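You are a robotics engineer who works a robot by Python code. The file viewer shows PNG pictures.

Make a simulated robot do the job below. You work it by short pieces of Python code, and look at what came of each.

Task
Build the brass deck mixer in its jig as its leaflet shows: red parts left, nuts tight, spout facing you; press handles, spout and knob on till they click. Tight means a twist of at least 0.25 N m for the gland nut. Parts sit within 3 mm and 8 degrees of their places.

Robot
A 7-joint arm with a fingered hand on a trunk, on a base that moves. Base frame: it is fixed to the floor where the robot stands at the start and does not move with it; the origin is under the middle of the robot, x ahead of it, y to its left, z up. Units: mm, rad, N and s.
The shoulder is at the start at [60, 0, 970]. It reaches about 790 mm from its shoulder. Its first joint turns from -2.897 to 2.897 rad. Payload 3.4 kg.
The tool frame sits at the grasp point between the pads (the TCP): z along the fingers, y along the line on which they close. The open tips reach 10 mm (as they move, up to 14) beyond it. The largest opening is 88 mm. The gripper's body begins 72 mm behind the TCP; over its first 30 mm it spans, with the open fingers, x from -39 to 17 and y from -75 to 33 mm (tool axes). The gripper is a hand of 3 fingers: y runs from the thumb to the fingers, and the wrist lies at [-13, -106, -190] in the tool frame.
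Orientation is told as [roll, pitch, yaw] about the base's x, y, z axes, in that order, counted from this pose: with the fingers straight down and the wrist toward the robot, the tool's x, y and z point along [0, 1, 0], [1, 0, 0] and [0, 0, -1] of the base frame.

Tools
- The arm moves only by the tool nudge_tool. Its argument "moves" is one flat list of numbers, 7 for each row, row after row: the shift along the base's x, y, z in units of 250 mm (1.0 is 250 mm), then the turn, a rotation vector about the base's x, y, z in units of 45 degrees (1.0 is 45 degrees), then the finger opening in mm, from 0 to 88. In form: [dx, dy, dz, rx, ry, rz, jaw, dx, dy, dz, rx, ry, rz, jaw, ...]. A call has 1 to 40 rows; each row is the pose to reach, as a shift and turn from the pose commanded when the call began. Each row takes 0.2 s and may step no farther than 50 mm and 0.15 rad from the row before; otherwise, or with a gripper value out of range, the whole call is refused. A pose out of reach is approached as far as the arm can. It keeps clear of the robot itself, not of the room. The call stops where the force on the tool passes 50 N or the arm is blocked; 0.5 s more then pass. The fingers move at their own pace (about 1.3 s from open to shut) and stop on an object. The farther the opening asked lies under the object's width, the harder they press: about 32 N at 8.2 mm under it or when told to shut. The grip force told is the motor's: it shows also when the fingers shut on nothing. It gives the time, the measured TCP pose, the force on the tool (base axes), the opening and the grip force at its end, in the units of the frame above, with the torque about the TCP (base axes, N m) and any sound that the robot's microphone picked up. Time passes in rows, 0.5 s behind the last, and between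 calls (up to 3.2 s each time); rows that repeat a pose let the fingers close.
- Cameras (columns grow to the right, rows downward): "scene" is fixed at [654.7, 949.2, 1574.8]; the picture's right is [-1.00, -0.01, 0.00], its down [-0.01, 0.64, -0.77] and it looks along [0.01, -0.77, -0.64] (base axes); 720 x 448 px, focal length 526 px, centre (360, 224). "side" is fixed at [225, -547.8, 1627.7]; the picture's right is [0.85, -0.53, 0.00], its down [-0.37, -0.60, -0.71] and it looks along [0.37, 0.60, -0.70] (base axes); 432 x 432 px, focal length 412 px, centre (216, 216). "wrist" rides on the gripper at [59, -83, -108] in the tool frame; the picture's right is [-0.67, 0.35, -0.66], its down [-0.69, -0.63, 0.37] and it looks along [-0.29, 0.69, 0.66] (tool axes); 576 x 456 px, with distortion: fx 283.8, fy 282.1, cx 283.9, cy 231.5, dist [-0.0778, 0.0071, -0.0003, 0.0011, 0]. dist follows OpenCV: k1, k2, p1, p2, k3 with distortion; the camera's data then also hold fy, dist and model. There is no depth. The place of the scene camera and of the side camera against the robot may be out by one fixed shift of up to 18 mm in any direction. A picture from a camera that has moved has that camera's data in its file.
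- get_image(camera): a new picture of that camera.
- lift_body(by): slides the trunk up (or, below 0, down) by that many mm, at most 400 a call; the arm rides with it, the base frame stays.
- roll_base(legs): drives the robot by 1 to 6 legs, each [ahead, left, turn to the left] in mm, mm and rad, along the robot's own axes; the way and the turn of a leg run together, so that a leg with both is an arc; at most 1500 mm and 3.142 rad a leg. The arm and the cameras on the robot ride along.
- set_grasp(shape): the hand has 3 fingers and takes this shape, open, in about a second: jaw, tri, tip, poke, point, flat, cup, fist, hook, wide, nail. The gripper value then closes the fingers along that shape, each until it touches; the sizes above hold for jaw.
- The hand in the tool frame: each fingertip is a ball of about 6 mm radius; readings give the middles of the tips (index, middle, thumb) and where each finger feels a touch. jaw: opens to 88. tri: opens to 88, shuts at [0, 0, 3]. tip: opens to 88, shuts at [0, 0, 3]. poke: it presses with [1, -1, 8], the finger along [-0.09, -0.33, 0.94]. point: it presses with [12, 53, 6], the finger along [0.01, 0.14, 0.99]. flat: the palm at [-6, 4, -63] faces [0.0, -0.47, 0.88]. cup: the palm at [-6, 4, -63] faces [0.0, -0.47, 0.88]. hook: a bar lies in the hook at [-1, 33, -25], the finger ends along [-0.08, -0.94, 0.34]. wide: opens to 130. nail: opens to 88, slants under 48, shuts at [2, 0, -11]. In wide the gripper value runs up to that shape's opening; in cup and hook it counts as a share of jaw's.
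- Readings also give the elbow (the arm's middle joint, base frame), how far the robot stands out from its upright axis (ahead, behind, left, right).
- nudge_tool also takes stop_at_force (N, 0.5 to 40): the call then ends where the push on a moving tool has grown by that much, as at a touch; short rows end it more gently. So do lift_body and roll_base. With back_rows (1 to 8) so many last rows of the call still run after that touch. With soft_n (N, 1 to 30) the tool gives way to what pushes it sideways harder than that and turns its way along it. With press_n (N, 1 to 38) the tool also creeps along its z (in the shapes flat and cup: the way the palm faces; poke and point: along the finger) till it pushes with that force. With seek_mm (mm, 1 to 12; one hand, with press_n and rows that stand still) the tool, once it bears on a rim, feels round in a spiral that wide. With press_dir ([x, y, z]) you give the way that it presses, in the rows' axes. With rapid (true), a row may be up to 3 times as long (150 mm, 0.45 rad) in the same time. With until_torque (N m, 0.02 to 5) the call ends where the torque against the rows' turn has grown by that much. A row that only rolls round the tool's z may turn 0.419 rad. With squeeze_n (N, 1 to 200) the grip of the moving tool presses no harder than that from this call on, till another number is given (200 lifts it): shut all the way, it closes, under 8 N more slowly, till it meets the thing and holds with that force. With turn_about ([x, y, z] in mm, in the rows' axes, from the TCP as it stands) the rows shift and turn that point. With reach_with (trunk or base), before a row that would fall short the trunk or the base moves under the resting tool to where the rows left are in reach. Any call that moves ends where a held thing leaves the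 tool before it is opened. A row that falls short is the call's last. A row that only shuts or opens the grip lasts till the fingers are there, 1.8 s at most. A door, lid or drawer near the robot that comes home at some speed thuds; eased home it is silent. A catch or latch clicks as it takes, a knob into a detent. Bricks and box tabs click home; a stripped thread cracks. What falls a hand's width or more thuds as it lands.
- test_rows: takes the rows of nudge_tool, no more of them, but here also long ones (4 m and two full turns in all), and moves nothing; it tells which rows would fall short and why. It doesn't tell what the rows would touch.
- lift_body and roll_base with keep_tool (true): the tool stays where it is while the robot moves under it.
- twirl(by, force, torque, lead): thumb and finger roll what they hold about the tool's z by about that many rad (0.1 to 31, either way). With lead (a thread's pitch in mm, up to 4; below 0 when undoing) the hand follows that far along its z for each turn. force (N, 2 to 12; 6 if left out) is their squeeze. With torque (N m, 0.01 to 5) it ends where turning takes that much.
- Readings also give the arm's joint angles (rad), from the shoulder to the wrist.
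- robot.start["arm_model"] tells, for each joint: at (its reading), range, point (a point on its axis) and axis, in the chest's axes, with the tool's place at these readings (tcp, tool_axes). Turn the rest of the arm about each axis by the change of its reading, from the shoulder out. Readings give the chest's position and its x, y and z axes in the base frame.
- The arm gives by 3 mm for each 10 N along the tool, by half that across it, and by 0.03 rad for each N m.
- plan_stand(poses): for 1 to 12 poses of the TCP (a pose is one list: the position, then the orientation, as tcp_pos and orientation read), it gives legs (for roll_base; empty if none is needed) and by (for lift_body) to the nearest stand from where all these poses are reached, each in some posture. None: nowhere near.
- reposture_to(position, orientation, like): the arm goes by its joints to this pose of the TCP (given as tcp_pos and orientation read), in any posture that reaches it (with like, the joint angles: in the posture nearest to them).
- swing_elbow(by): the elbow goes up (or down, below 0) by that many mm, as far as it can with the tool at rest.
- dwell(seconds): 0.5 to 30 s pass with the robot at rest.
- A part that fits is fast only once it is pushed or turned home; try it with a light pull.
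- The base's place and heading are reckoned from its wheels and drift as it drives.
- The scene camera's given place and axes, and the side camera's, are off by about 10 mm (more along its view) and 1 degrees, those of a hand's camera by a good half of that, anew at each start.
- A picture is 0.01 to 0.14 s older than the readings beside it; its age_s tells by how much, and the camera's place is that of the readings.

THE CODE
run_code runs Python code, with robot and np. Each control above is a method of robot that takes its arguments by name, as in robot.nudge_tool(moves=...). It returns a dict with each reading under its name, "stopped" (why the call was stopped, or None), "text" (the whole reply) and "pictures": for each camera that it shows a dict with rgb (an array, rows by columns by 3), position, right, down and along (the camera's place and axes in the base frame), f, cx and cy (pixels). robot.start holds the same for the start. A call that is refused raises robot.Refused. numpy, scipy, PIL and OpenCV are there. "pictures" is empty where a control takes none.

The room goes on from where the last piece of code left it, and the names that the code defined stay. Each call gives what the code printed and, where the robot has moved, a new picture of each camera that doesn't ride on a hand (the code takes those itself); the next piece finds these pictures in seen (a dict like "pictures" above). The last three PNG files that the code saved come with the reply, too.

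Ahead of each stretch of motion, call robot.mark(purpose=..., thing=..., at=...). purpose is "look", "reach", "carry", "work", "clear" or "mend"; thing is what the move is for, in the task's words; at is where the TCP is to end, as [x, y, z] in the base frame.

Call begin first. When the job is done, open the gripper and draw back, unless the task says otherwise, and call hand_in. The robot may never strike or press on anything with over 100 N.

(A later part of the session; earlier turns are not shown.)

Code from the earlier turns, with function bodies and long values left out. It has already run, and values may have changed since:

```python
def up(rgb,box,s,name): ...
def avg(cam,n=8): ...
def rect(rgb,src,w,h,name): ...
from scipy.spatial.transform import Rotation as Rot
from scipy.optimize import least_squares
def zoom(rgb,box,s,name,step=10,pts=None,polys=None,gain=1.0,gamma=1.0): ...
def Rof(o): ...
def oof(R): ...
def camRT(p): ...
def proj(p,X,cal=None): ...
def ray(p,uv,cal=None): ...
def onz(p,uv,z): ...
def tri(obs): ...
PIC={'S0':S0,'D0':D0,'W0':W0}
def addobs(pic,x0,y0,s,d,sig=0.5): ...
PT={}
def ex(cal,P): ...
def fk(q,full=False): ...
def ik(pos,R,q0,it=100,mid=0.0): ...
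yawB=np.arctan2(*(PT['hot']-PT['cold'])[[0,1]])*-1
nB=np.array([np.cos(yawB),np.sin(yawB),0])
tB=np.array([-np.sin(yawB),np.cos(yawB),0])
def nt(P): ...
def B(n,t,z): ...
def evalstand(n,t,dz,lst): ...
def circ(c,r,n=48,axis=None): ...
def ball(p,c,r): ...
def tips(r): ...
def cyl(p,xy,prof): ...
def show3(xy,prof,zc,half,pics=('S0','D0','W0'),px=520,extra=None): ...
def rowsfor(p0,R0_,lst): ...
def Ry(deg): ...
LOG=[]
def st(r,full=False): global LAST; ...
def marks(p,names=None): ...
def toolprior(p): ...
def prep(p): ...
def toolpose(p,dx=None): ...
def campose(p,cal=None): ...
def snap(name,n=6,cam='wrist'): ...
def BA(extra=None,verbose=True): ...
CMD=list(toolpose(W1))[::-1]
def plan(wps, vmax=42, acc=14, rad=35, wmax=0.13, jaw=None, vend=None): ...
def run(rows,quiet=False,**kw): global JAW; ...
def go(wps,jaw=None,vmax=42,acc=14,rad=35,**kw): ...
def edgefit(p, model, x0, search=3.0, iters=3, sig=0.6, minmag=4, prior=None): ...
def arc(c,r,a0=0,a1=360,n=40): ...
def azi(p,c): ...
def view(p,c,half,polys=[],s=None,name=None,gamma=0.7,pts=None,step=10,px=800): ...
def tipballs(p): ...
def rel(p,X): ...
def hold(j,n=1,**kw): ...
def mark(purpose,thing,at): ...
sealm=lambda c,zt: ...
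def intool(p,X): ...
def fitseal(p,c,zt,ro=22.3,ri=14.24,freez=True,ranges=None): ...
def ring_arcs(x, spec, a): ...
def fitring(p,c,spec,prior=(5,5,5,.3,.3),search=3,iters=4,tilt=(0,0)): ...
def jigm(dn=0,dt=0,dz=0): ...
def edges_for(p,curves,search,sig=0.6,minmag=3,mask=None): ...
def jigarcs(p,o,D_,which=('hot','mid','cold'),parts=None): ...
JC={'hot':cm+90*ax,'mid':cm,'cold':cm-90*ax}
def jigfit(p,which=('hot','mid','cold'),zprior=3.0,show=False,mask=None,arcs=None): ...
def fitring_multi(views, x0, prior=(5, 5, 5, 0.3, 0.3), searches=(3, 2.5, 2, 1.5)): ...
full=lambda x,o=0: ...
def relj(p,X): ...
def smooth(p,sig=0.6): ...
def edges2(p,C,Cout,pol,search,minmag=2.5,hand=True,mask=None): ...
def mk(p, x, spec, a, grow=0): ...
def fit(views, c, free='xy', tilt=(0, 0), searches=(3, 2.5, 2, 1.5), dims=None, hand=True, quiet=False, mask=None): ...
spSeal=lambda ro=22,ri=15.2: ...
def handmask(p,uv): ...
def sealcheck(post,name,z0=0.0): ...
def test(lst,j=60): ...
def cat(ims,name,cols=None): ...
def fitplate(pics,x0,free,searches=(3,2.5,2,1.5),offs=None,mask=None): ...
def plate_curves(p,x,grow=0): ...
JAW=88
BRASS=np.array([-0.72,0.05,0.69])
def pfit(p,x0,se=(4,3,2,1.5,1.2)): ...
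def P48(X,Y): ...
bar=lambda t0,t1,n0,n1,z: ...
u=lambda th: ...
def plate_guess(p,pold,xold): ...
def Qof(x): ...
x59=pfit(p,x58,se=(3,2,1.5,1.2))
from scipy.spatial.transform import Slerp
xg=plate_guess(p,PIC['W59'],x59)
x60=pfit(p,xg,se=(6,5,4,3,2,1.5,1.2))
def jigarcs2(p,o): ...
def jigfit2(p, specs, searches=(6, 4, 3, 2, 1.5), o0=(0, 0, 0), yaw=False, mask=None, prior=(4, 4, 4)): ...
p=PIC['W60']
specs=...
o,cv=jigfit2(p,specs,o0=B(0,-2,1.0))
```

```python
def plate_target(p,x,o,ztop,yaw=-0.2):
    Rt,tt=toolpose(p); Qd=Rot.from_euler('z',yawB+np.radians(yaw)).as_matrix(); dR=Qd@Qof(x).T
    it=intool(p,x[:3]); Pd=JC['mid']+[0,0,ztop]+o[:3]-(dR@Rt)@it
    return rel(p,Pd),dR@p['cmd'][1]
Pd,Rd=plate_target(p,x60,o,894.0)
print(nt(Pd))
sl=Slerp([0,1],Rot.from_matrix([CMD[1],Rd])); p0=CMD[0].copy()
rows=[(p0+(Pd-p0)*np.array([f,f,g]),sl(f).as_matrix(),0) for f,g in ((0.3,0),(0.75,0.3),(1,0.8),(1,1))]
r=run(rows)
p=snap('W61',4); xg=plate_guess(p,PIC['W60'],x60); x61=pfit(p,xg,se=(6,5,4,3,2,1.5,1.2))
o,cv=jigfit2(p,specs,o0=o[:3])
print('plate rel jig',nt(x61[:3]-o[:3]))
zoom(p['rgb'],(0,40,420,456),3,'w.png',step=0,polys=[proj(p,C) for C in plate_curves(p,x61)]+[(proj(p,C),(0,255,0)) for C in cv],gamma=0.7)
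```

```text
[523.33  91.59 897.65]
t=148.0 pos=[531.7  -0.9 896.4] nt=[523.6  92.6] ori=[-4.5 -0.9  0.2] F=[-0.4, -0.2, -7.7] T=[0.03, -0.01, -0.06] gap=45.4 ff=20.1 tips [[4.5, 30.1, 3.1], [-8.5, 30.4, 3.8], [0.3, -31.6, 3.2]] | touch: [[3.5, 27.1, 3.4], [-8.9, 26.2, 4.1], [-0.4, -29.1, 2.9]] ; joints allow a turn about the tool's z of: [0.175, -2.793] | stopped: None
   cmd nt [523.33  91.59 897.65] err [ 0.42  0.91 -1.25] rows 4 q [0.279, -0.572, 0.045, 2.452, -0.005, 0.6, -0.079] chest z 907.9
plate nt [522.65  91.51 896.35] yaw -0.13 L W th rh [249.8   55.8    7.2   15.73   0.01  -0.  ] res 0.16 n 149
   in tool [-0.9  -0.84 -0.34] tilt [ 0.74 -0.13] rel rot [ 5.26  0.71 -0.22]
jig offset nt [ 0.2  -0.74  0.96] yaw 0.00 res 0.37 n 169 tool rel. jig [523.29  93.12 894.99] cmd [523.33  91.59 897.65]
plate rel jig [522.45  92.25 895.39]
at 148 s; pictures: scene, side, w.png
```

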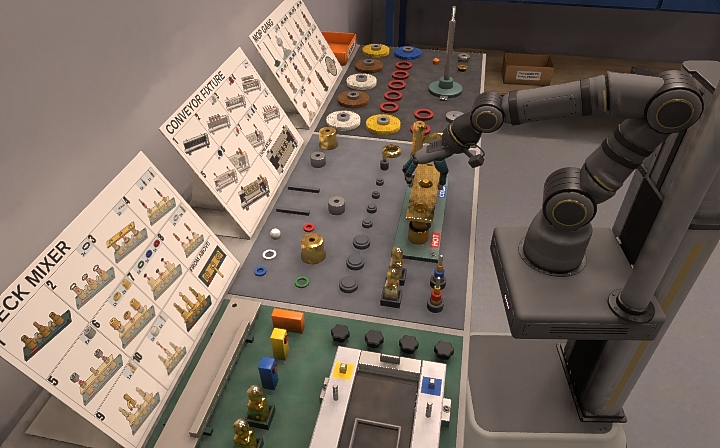

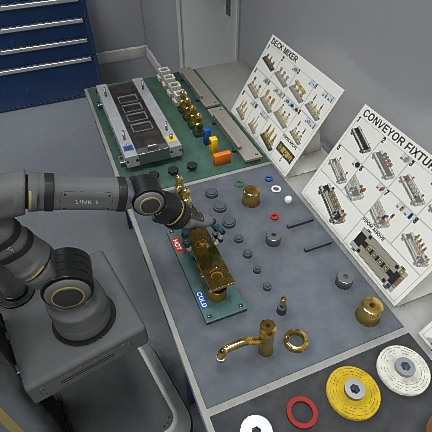

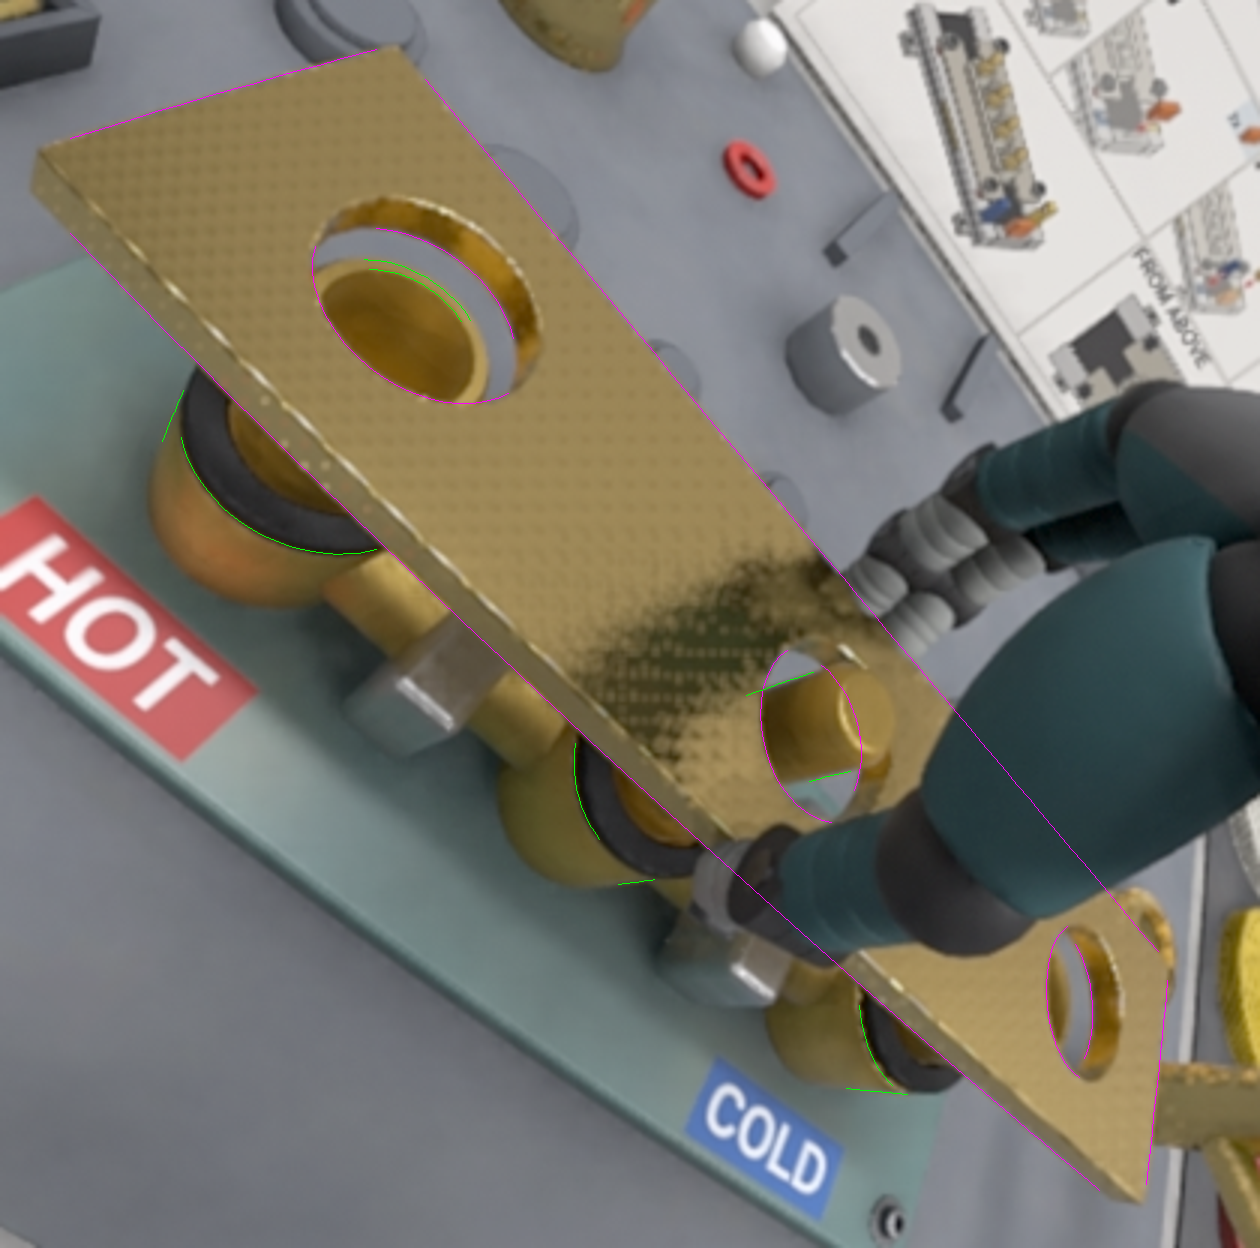

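```python
Pd,Rd=plate_target(p,x61,o,895.4)
Pd=CMD[0]+(Pd-CMD[0])*0.9
zs=[1.5,5,9,13,17,21,25,29,33,36,38.5]
rows=[(Pd-[0,0,z],Rd,0) for z in zs]
test([(r_[0],r_[1]) for r_ in rows],0)
r=run(rows,stop_at_force=6.5); CMD[1]=Rd
p=snap('W62',4); xg=plate_guess(p,PIC['W61'],x61); x62=pfit(p,xg,se=(6,5,4,3,2,1.5,1.2))
zoom(p['rgb'],(0,40,420,456),3,'w.png',step=0,polys=[proj(p,C) for C in plate_curves(p,x62)],gamma=0.7)
```

```text
every row is in reach
t=151.0 pos=[533.5  -0.4 860.9] nt=[525.3  93.4] ori=[-5.4 -0.5  0.1] F=[0.3, 1.1, -5.4] T=[0.05, 0.0, 0.03] gap=45.4 ff=19.6 tips [[5.6, 29.9, 3.3], [-9.9, 30.7, 2.6], [1.1, -32.2, 2.4]] | touch: [[5.3, 26.9, 3.0], [-10.3, 26.5, 2.7], [1.7, -28.5, 3.0]] ; joints allow a turn about the tool's z of: [0.175, -2.793] ; stopped in row 11: the force on the tool changed by as much as was asked; the commanded pose now lies on the row's line, as far along as the tool got | stopped: stopped in row 11: the force on the tool changed by as much as was asked; the commanded pose now lies on the row's line, as far along as the tool got
   cmd nt [525.27  93.37 860.9 ] err [0. 0. 0.] rows 11 q [0.297, -0.518, 0.077, 2.531, -0.026, 0.471, -0.051] chest z 907.8
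plate nt [523.6   92.6  861.37] yaw -0.74 L W th rh [249.8   55.8    7.2   15.73   0.     0.  ] res 0.13 n 79
   in tool [-0.68 -1.09 -0.6 ] tilt [0.18 0.16] rel rot [ 5.57  0.74 -0.84]
at 151 s; pictures: scene, side, w.png
```

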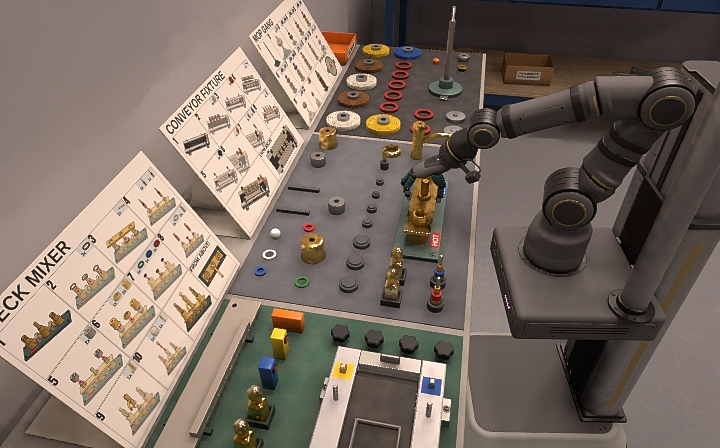

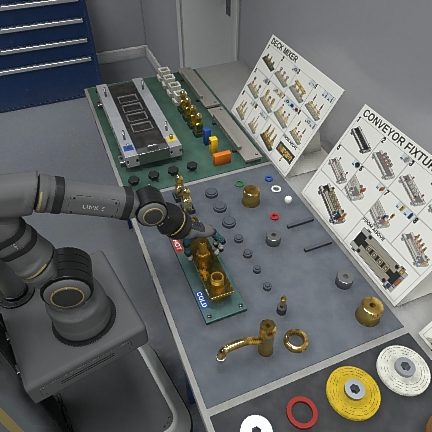

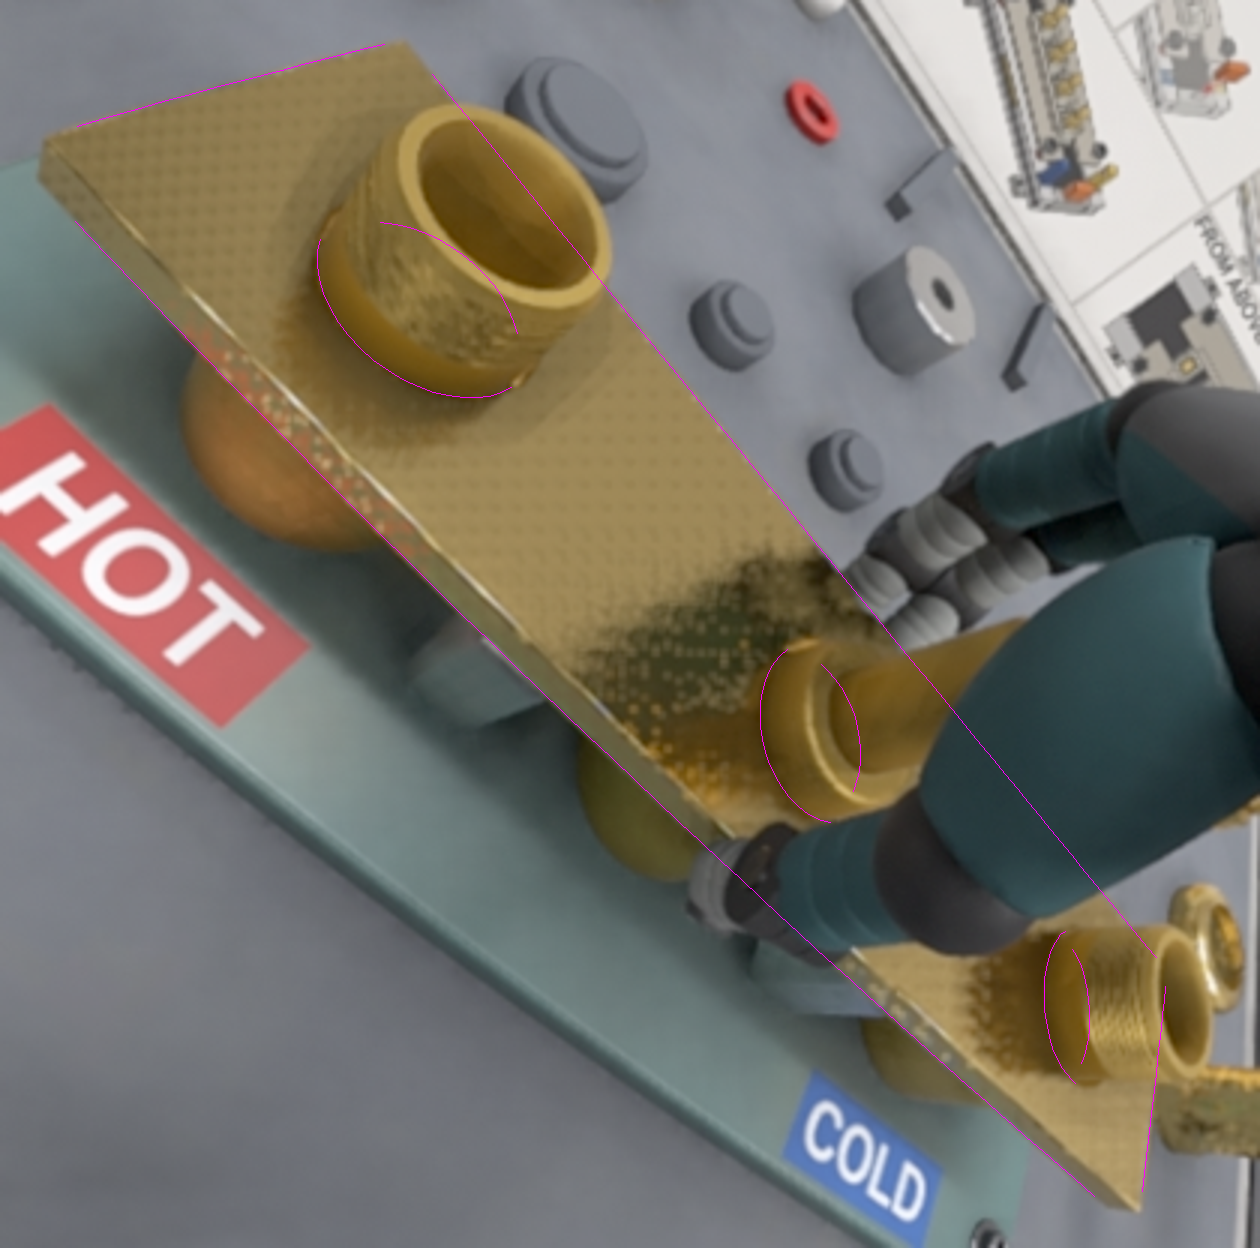

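```python
s=snap('S5',8,'scene'); d=snap('D5',8,'side')
ims=[]
for nm,p in PIC.items():
    if p['cam']!='wrist': continue
    try:
        for k in ('cartR','cartB'):
            uv=proj(p,PT[k]-[0,0,30]); cp=campose(p); dd=(PT[k]-cp[1])@cp[0][:,2]
            if dd>30 and 0<uv[0]<576 and 0<uv[1]<456: print(nm,k,uv,dd)
    except Exception as e: pass
c=(PT['cartR']+PT['cartB'])/2-[0,0,35]
cat([view(s,c,70,px=850,step=0),view(d,c,70,px=850,step=0)],'a.png')
```

```text
at 151 s; pictures: a.png
```

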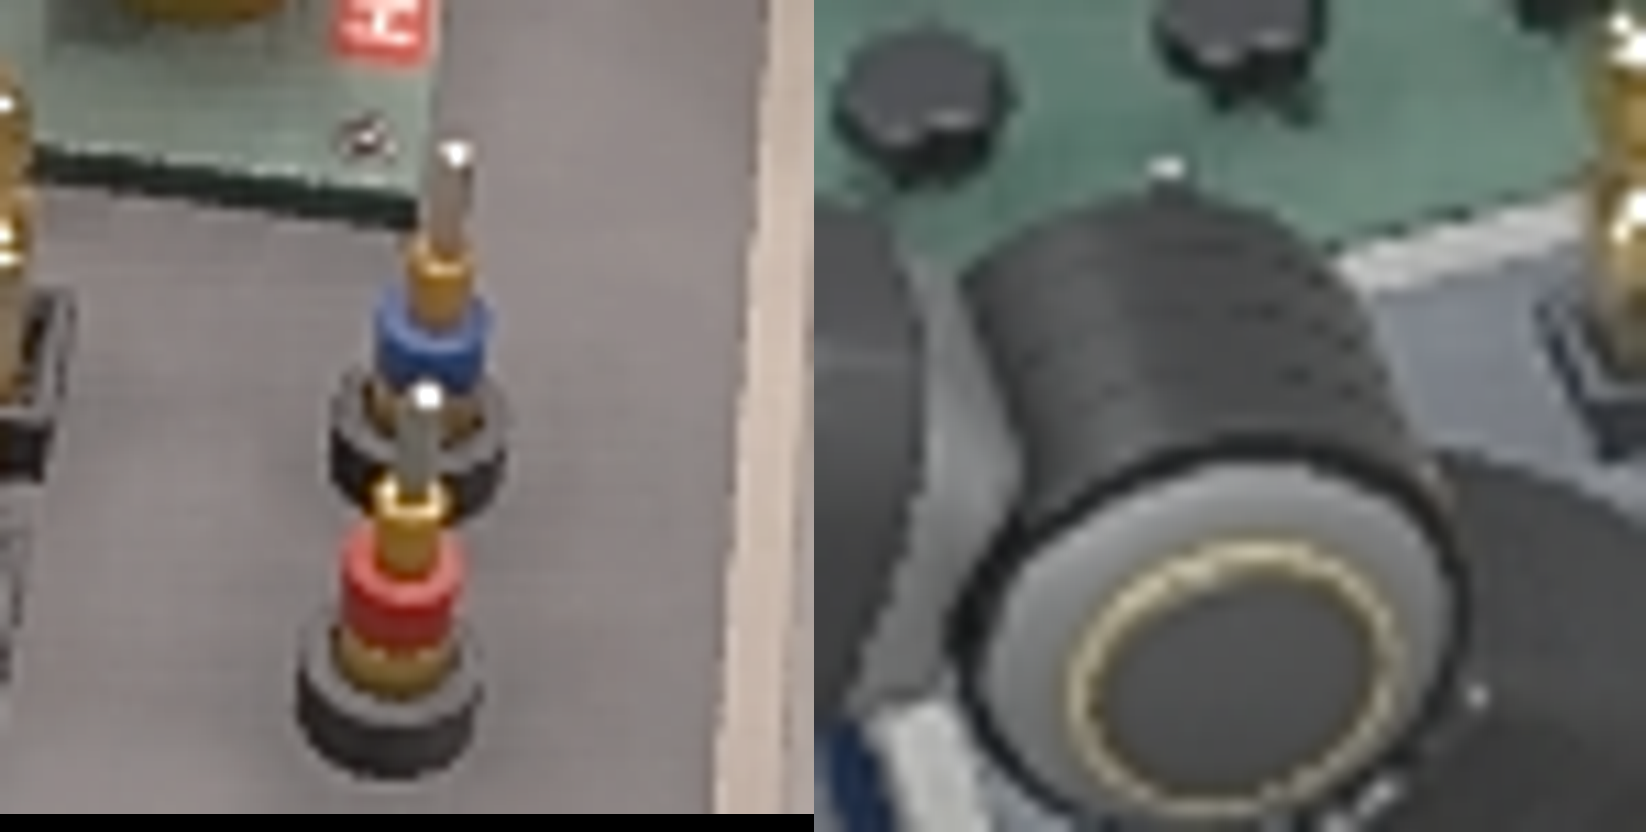

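```python
s=PIC['S5']; d=PIC['D4']
ims=[]
for p in (s,d):
    c=PT['cartB']
    polys=[circ(np.array([c[0],c[1],z]),r_) for z,r_ in ((882,4),(860,5.5),(845,10.5),(830,10.5),(815,16),(803.6,16))]
    ims.append(view(p,c-[0,0,40],55,polys=polys,px=850,step=0))
cat(ims,'a.png')
# which wrist pictures see the leaflet?
Lc=B(930,440,900)
for nm,p in PIC.items():
    if p['cam']!='wrist': continue
    cp=campose(p); dd=(Lc-cp[1])@cp[0][:,2]; uv=proj(p,Lc)
    if dd>30 and 0<uv[0]<576 and 0<uv[1]<456: print(nm,uv,dd,np.linalg.norm(Lc-cp[1]))
zoom(s['rgb'],(0,150,245,448),6,'b.png',step=0)
```

```text
W2 [330.97  19.36] 295.93226548128234 380.0941346837334
W19 [299.66   5.71] 409.954288401359 536.3266277823759
W20 [473.63 176.16] 419.8429367913186 518.3954827433892
W21 [491.36 165.87] 400.39464141993517 513.7896200626275
W22 [490.96 166.03] 400.61172530174366 513.6350979293961
W23 [491.76 165.93] 399.7300396908838 513.3110627633866
at 151 s; pictures: a.png, b.png
```

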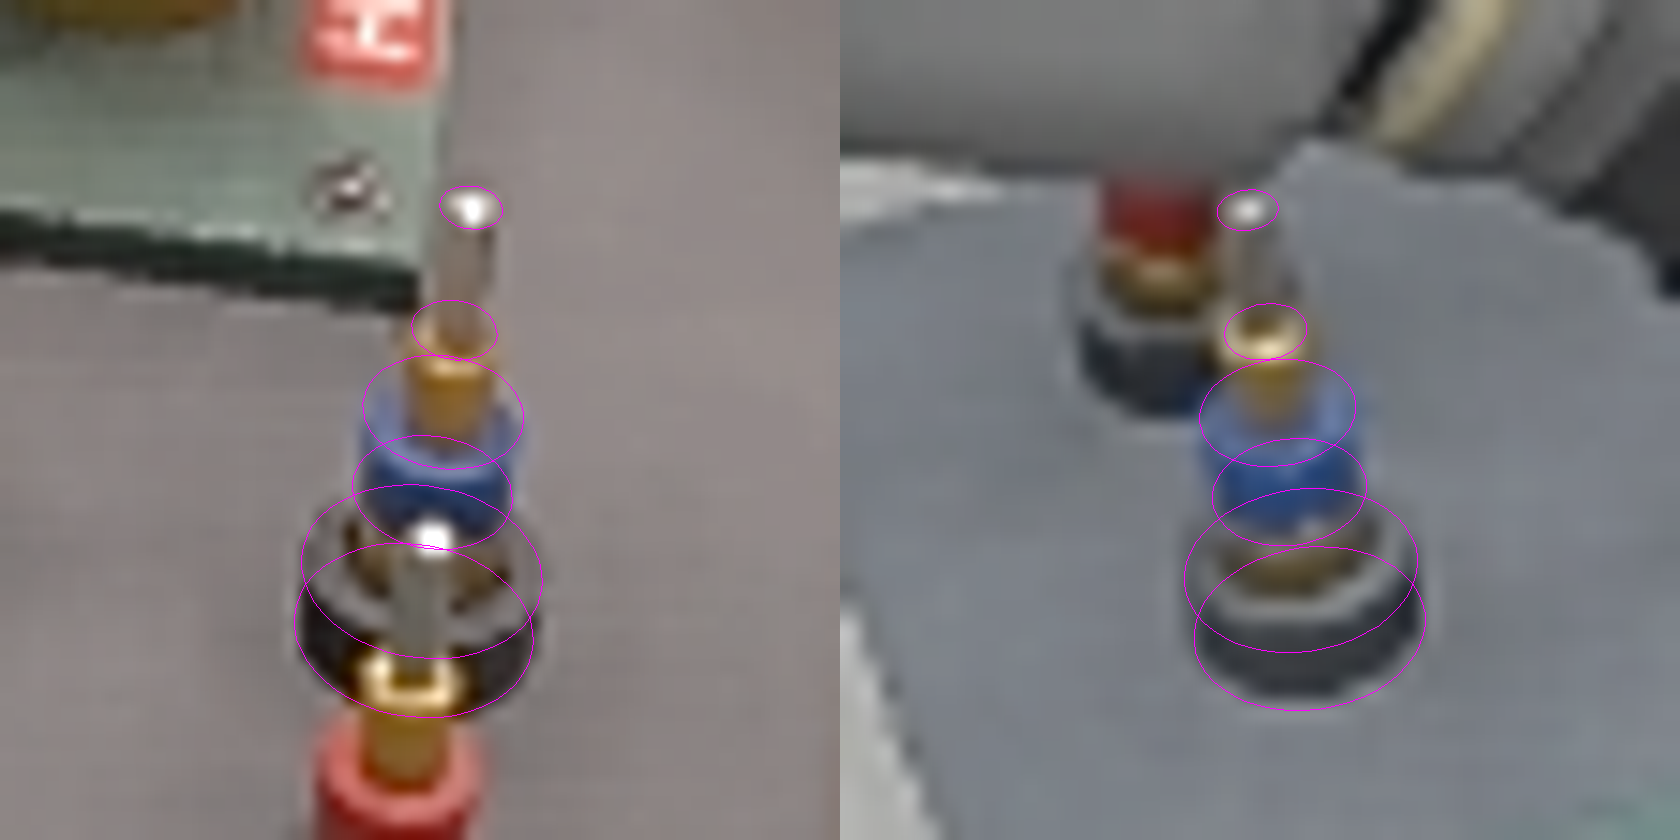

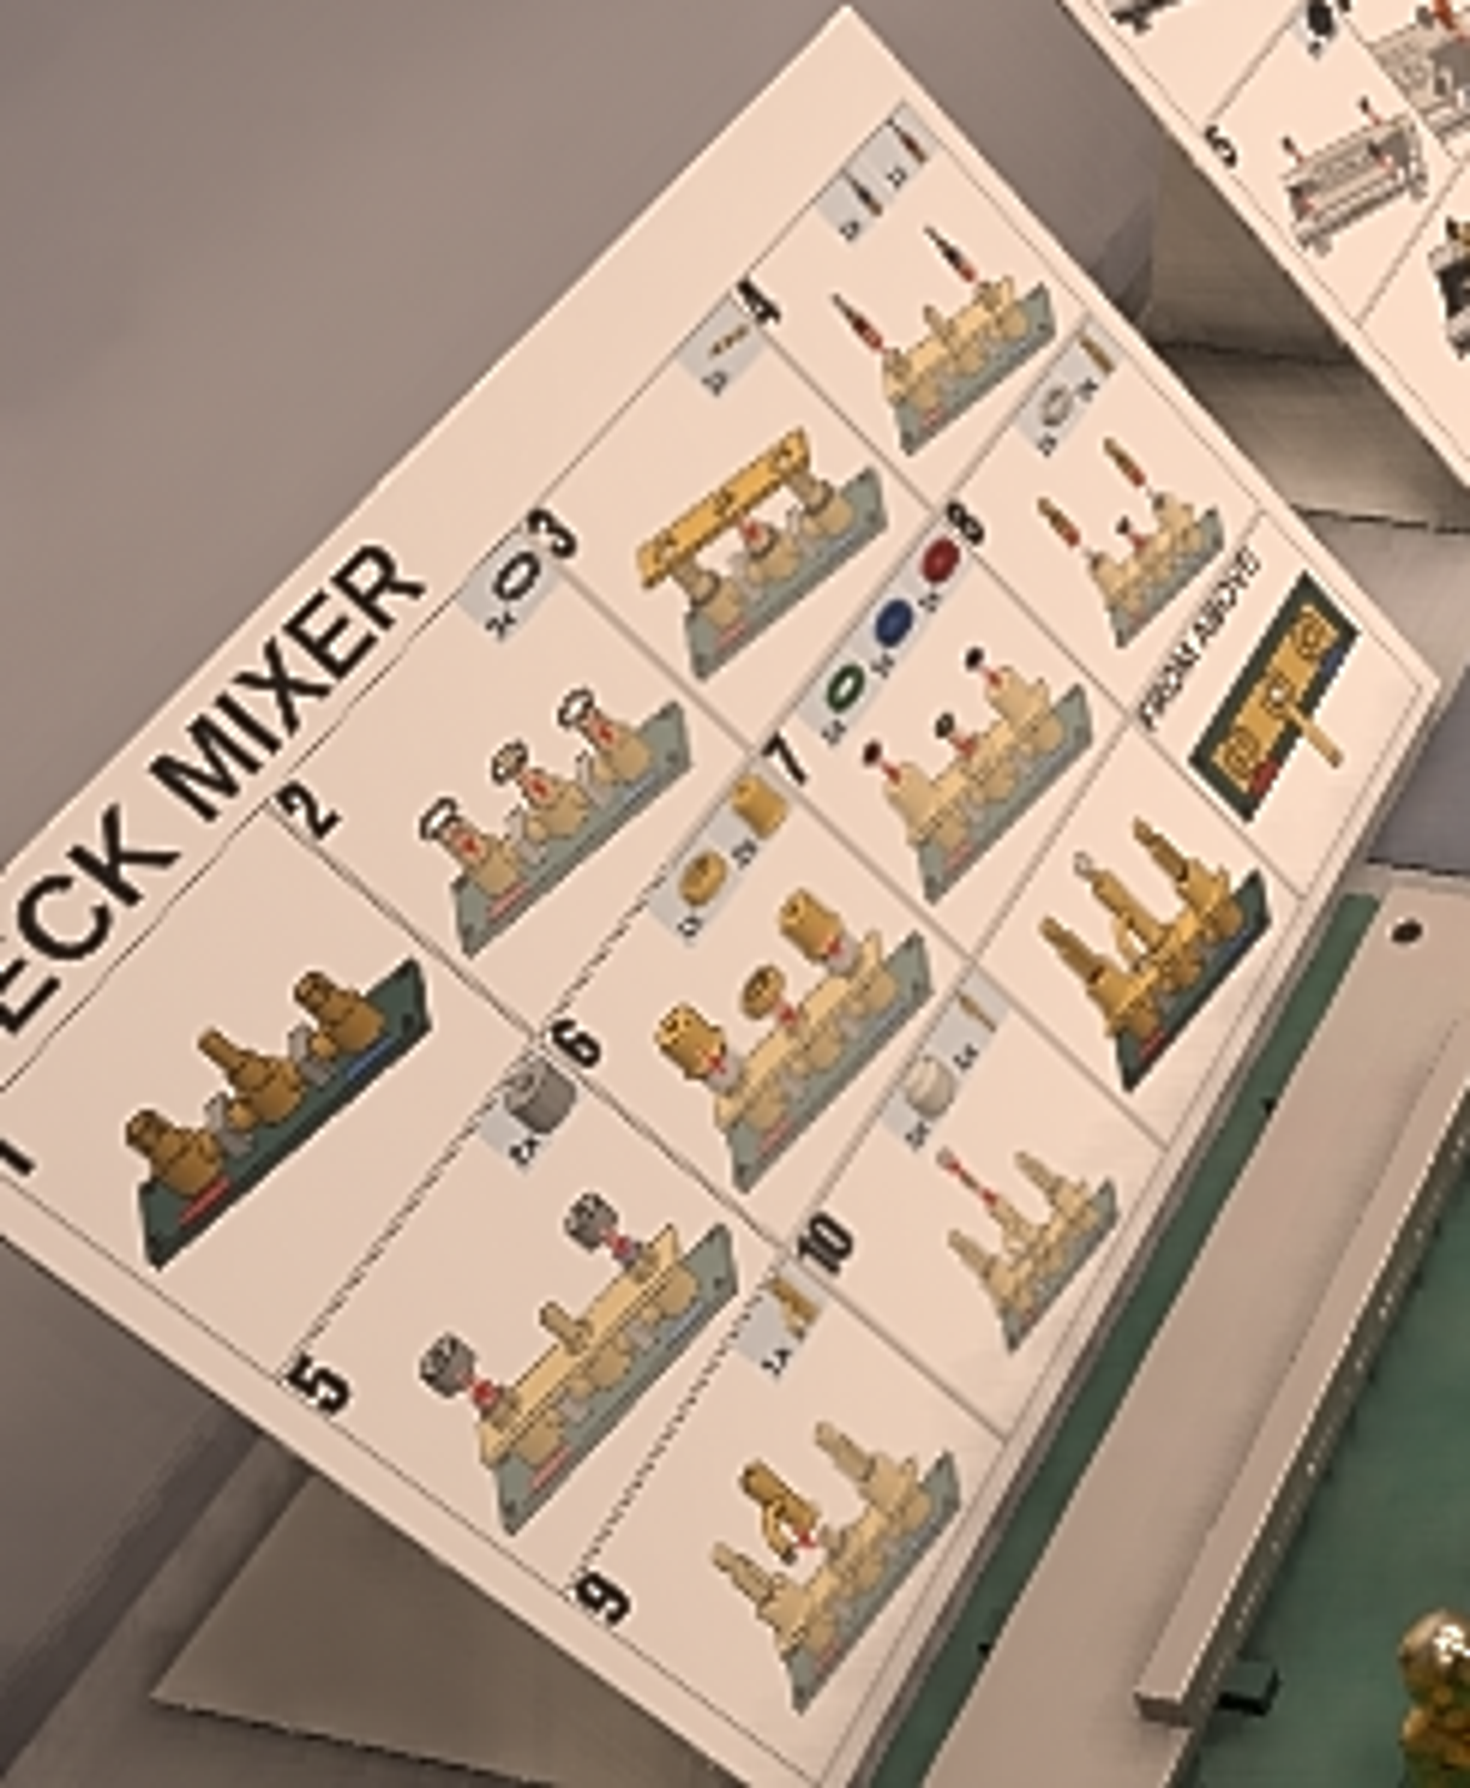

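```python
mark("clear","deck plate",B(520,120,915))
pc=CMD[0].copy(); Rc=CMD[1]
rows=[(pc,Rc,60),(pc+[0,0,1],Rc,66)]
cR=nt(PT['cartR']); print(cR)
c0=CMD[0]; CMD[0]=rows[-1][0]
rows2=plan([(B(524,100,915),Ry(0),25),(B(490,260,922),Ry(4),40),(B(cR[0]+1,cR[1]+2,915),Ry(8),18),(B(cR[0]+1,cR[1]+2,876),Ry(8))],vmax=42,acc=12,jaw=lambda u:np.interp(u,[0,1.2,2.5,4],[66,66,44,40]))
CMD[0]=c0
print(np.array([nt(r_[0]) for r_ in rows2]))
test([(r_[0],r_[1]) for r_ in rows+rows2]+[(B(cR[0]+1,cR[1]+2,853),Ry(8))],50)
```

```text
[469.37 361.83 882.02]
[[525.03  94.6  871.71]
 [524.43  97.72 894.82]
 [519.16 122.79 915.95]
 [510.45 163.78 917.79]
 [501.73 204.78 919.58]
 [493.11 245.81 920.94]
 [484.93 286.94 920.08]
 [477.13 328.08 917.41]
 [470.91 360.99 908.71]
 [470.37 363.83 885.89]
 [470.37 363.83 876.  ]]
every row is in reach
at 151 s; pictures: scene, side
```

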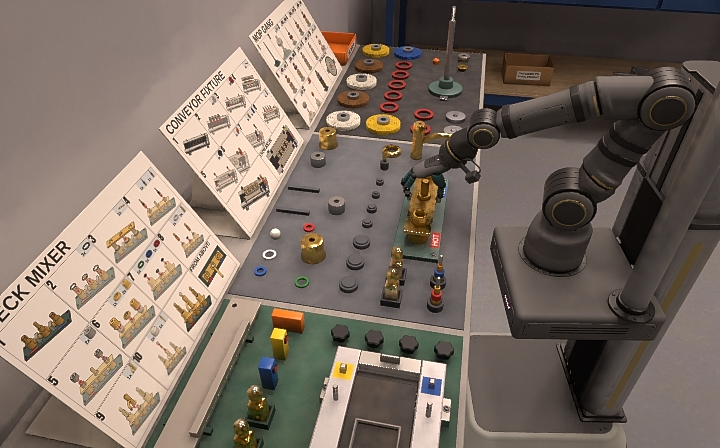

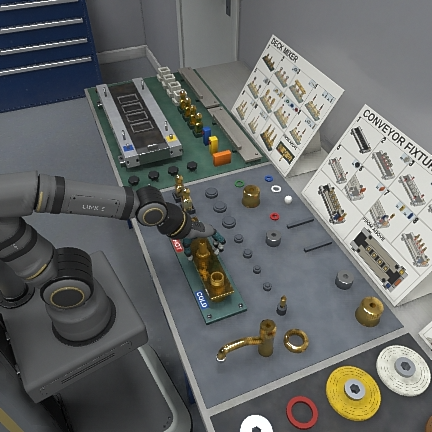

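```python
rows=[(pc,Rc,58),(pc+[0,0,1],Rc,66)]
c0=CMD[0]; CMD[0]=rows[-1][0]
rows+=plan([(B(524.5,96,897),Ry(0))],vmax=30,acc=14,jaw=66); CMD[0]=c0
r=run(rows)
p=snap('W63',4)
mark("reach","red cartridge",B(cR[0],cR[1],855))
r=go([(B(520,120,920),Ry(1),25),(B(490,260,922),Ry(4),40),(B(cR[0]+1,cR[1]+2,915),Ry(8),18),(B(cR[0]+1,cR[1]+2,876),Ry(8))],vmax=42,acc=12,jaw=lambda u:np.interp(u,[0,1.2,2.5,4],[66,66,44,40]))
p=snap('W64')
zoom(PIC['W63']['rgb'],(0,40,420,456),3,'a.png',step=0,gamma=0.7)
zoom(p['rgb'],(100,100,450,456),4,'w.png',step=0,gamma=0.7)
```

```text
t=153.2 pos=[531.9   0.2 895.7] nt=[523.6  93.7] ori=[ 0.1 -0.5  0.1] F=[-0.7, -1.0, 0.0] T=[-0.01, -0.02, 0.01] gap=65.6 ff=0.2 tips [[4.9, 38.7, 4.2], [-9.8, 39.1, 2.5], [-0.2, -40.1, 1.9]] | joints allow a turn about the tool's z of: [0.349, -2.618] | stopped: None
   cmd nt [524.5  96.  897. ] err [-1.31 -2.12 -1.3 ] rows 5 q [0.227, -0.565, -0.045, 2.447, 0.059, 0.609, -0.129] chest z 907.9
t=155.0 pos=[531.2  65.4 920. ] nt=[511.4 157.7] ori=[-0.2 -0.5  1.4] F=[-0.4, -0.8, -0.4] T=[0.01, -0.02, -0.01] gap=62.1 ff=0.1 tips [[5.4, 35.8, 4.0], [-9.1, 35.8, 2.5], [-0.5, -36.7, 3.3]] | out of reach, approached as far as the arm can: row 4 (row 4: the arm would meet the robot's body; short by 28.0 mm and 0.017 rad) ; joints allow a turn about the tool's z of: [0.0, -3.142] | stopped: None
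   cmd nt [470.37 363.83 876.  ] err [   4.21 -210.1    44.  ] rows 11 q [0.48, -0.675, 0.358, 2.403, 0.298, 0.737, -0.122] chest z 910.2
at 155 s; pictures: scene, side, a.png, w.png
```

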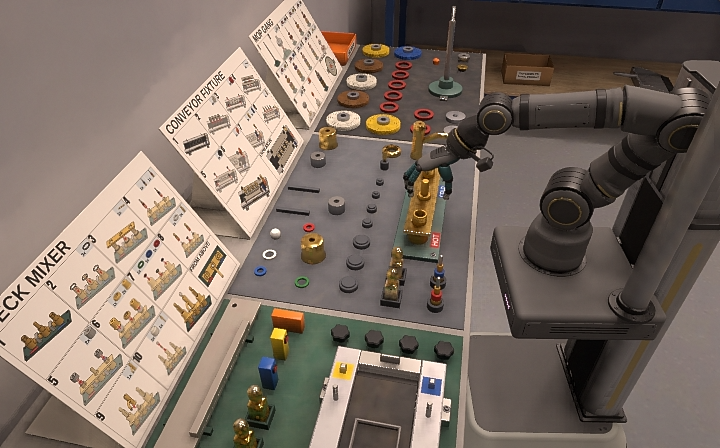

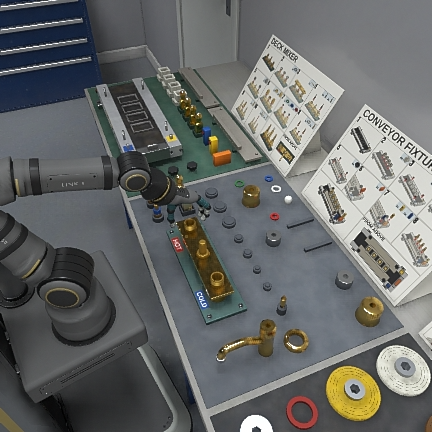

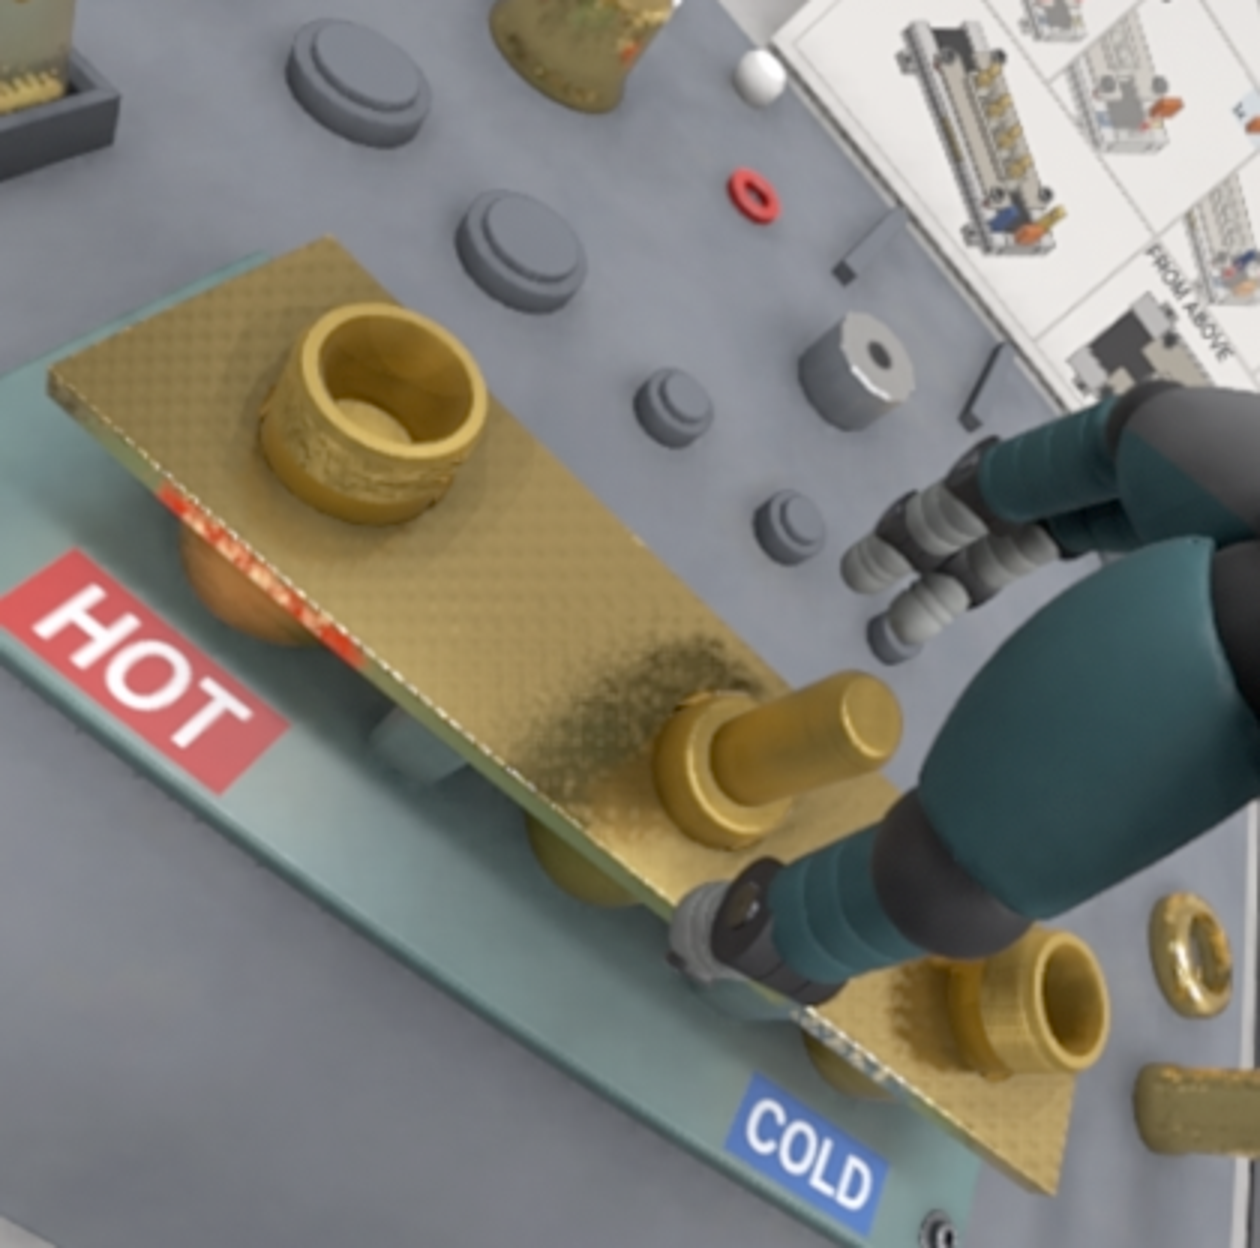

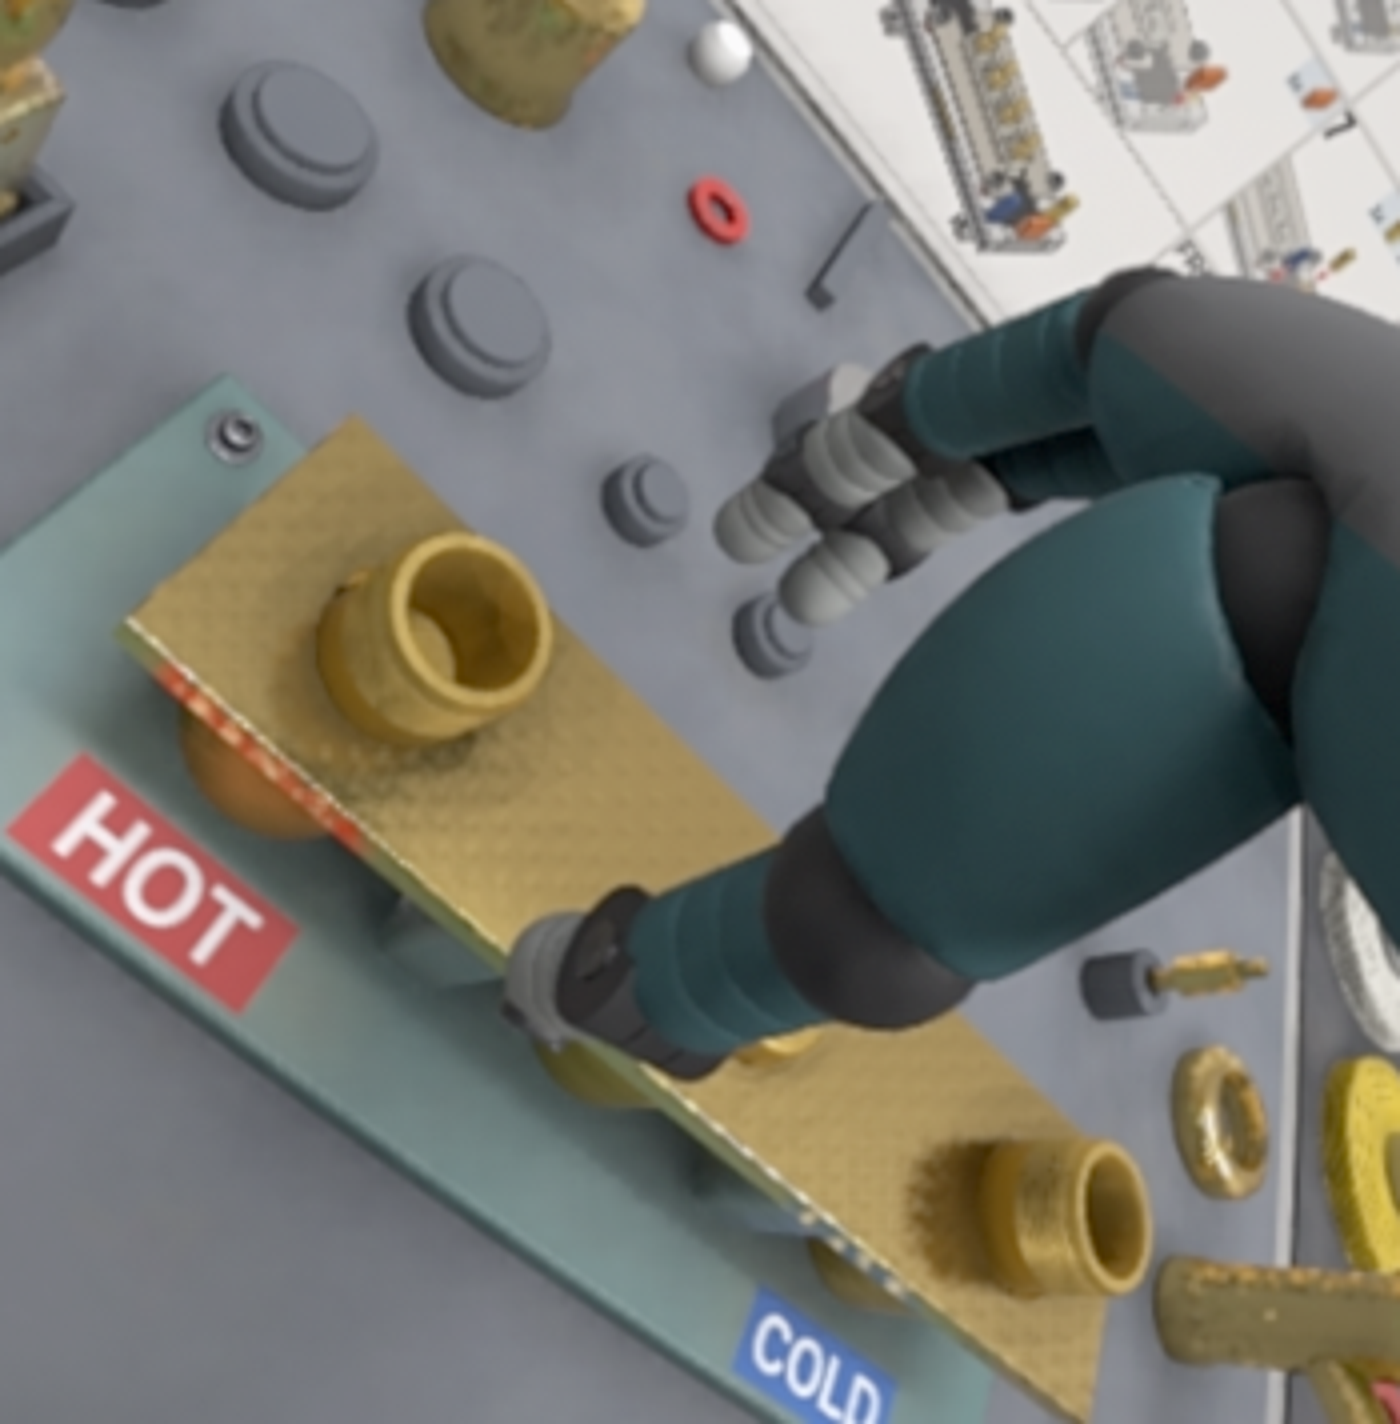

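```python
print(LOG[-1])
def run(rows,quiet=False,**kw):
    global JAW
    r=robot.nudge_tool(moves=rowsfor(CMD[0],CMD[1],rows),**kw)
    JAW=rows[-1][2]
    if 'out of reach' in r['text']:
        CMD[0]=np.array(r['tcp_pos'])+[0,0,1.]; CMD[1]=Rof(r['orientation']); print('!!! FELL SHORT')
    elif r['stopped'] or 'press_n' in kw or 'soft_n' in kw:
        CMD[0]=np.array(r['tcp_pos'])
        if not r['stopped'] and 'soft_n' not in kw: CMD[1]=rows[-1][1]
    else: CMD[0]=np.array(rows[-1][0],float); CMD[1]=rows[-1][1]
    st(r); print('   cmd nt',nt(CMD[0]),'err',np.array(r['tcp_pos'])-CMD[0],'rows',len(rows),'q',r['joint angles'],'chest z',r['chest position'][2])
    return r
def wd(P,R):
    w=P+R@np.array([-13,-106,-190.]); sh=np.array(LAST['chest position'])+[60,0,0]; return np.hypot(*(w-sh)[:2])
def prows(rows):
    for P,R,j in rows: print(np.round(nt(P),1),'yaw %.1f'%np.degrees(np.arctan2(R[:,1]@tB,R[:,1]@nB)),'j %.0f'%j,'wd %.0f'%wd(P,R))
CMD[0]=np.array(LAST['tcp_pos'])+[0,0,1.]; CMD[1]=Ry(1.4); JAW=62
print('now',wd(CMD[0],CMD[1]))
rows=plan([(B(520,205,921),Ry(10),30),(B(497,295,920),Ry(18),40),(B(cR[0]+1,cR[1]+2,915),Ry(22),18),(B(cR[0]+1,cR[1]+2,878),Ry(22))],vmax=42,acc=12,jaw=lambda u:np.interp(u,[0,2.5,4],[62,44,40]))
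prows(rows); test([(r_[0],r_[1]) for r_ in rows]+[(B(cR[0]+1,cR[1]+2,853),Ry(22))],50)
```

```text
time_s: 155.0
tcp_pos: [531.2, 65.4, 920.0]
orientation: [-0.004, -0.009, -0.152]
wrist_force: [-0.4, -0.8, -0.4]
ft_torque: [0.01, -0.02, -0.01]
finger_gap: 62.1
finger_force: 0.1
shape: jaw
fingertips: [[5.4, 35.8, 4.0], [-9.1, 35.8, 2.5], [-0.5, -36.7, 3.3]]
joint angles: [0.48, -0.675, 0.358, 2.403, 0.298, 0.737, -0.122]
elbow: [119.6, 135.4, 1130.0]
out of reach, approached as far as the arm can: row 4 (row 4: the arm would meet the robot's body; short by 28.0 mm and 0.017 rad)
joints allow a turn about the tool's z of: [0.0, -3.142]
trunk travel left (down, up): [-382.0, 208.0]
robot x, y, heading: [178.3, 59.7, 0.005]
stands out: [414.0, 267.0, 265.0, 264.0]
chest position: [174.8, 61.8, 910.2]
chest axes: [[1.0, 0.003, 0.0008], [-0.003, 1.0, -0.0007], [-0.0008, 0.0007, 1.0]]
now 189.77730372341367
[513.  166.6 921. ] yaw 3.0 j 61 wd 193
[516.3 187.5 921. ] yaw 6.7 j 58 wd 201
[515.4 219.9 920.8] yaw 11.2 j 54 wd 211
[506.3 258.5 920.4] yaw 14.8 j 51 wd 220
[495.3 296.7 919.4] yaw 18.2 j 47 wd 232
[481.9 333.9 917.2] yaw 20.3 j 44 wd 247
[471.2 361.6 907.9] yaw 22.0 j 42 wd 261
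[470.4 363.8 887.1] yaw 22.0 j 41 wd 262
[470.4 363.8 878. ] yaw 22.0 j 40 wd 262
every row is in reach
at 155 s; pictures: scene, side
```

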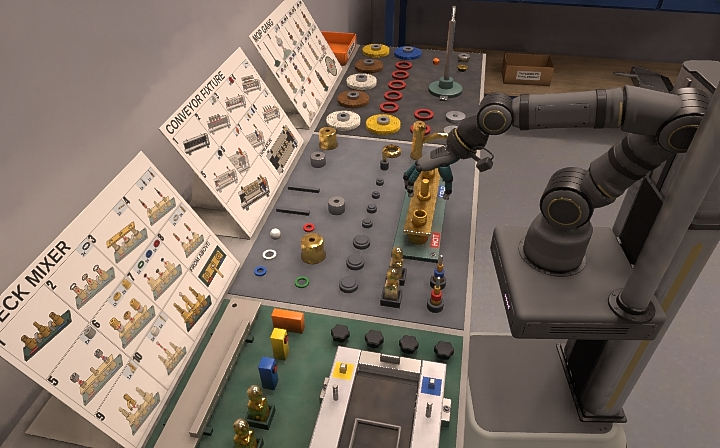

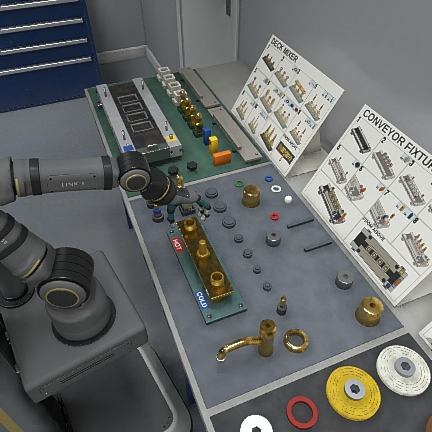

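```python
r=run(rows)
p=snap('W65')
c=PT['cartR']
polys=[circ(np.array([c[0],c[1],z]),r_) for z,r_ in ((882,4),(860,5.5),(843,10.5),(830,10.5),(815,16),(803.6,16))]
zoom(p['rgb'],(100,150,400,456),4,'w.png',step=0,gamma=0.7,polys=[proj(p,C) for C in polys])
```

```text
t=157.3 pos=[523.4 275.1 876.5] nt=[466.9 362.8] ori=[-0.2 -0.7 22.3] F=[-0.3, -0.4, 0.6] T=[-0.01, 0.02, 0.01] gap=39.5 ff=0.0 tips [[5.1, 25.2, 2.4], [-8.6, 25.6, 2.6], [0.1, -26.9, 3.2]] | joints allow a turn about the tool's z of: [0.0, -3.84] | stopped: None
   cmd nt [470.37 363.83 878.  ] err [-3.59 -0.4  -1.5 ] rows 9 q [0.398, -0.538, 0.955, 2.29, 0.342, 0.571, 0.182] chest z 909.7
at 157 s; pictures: scene, side, w.png
```

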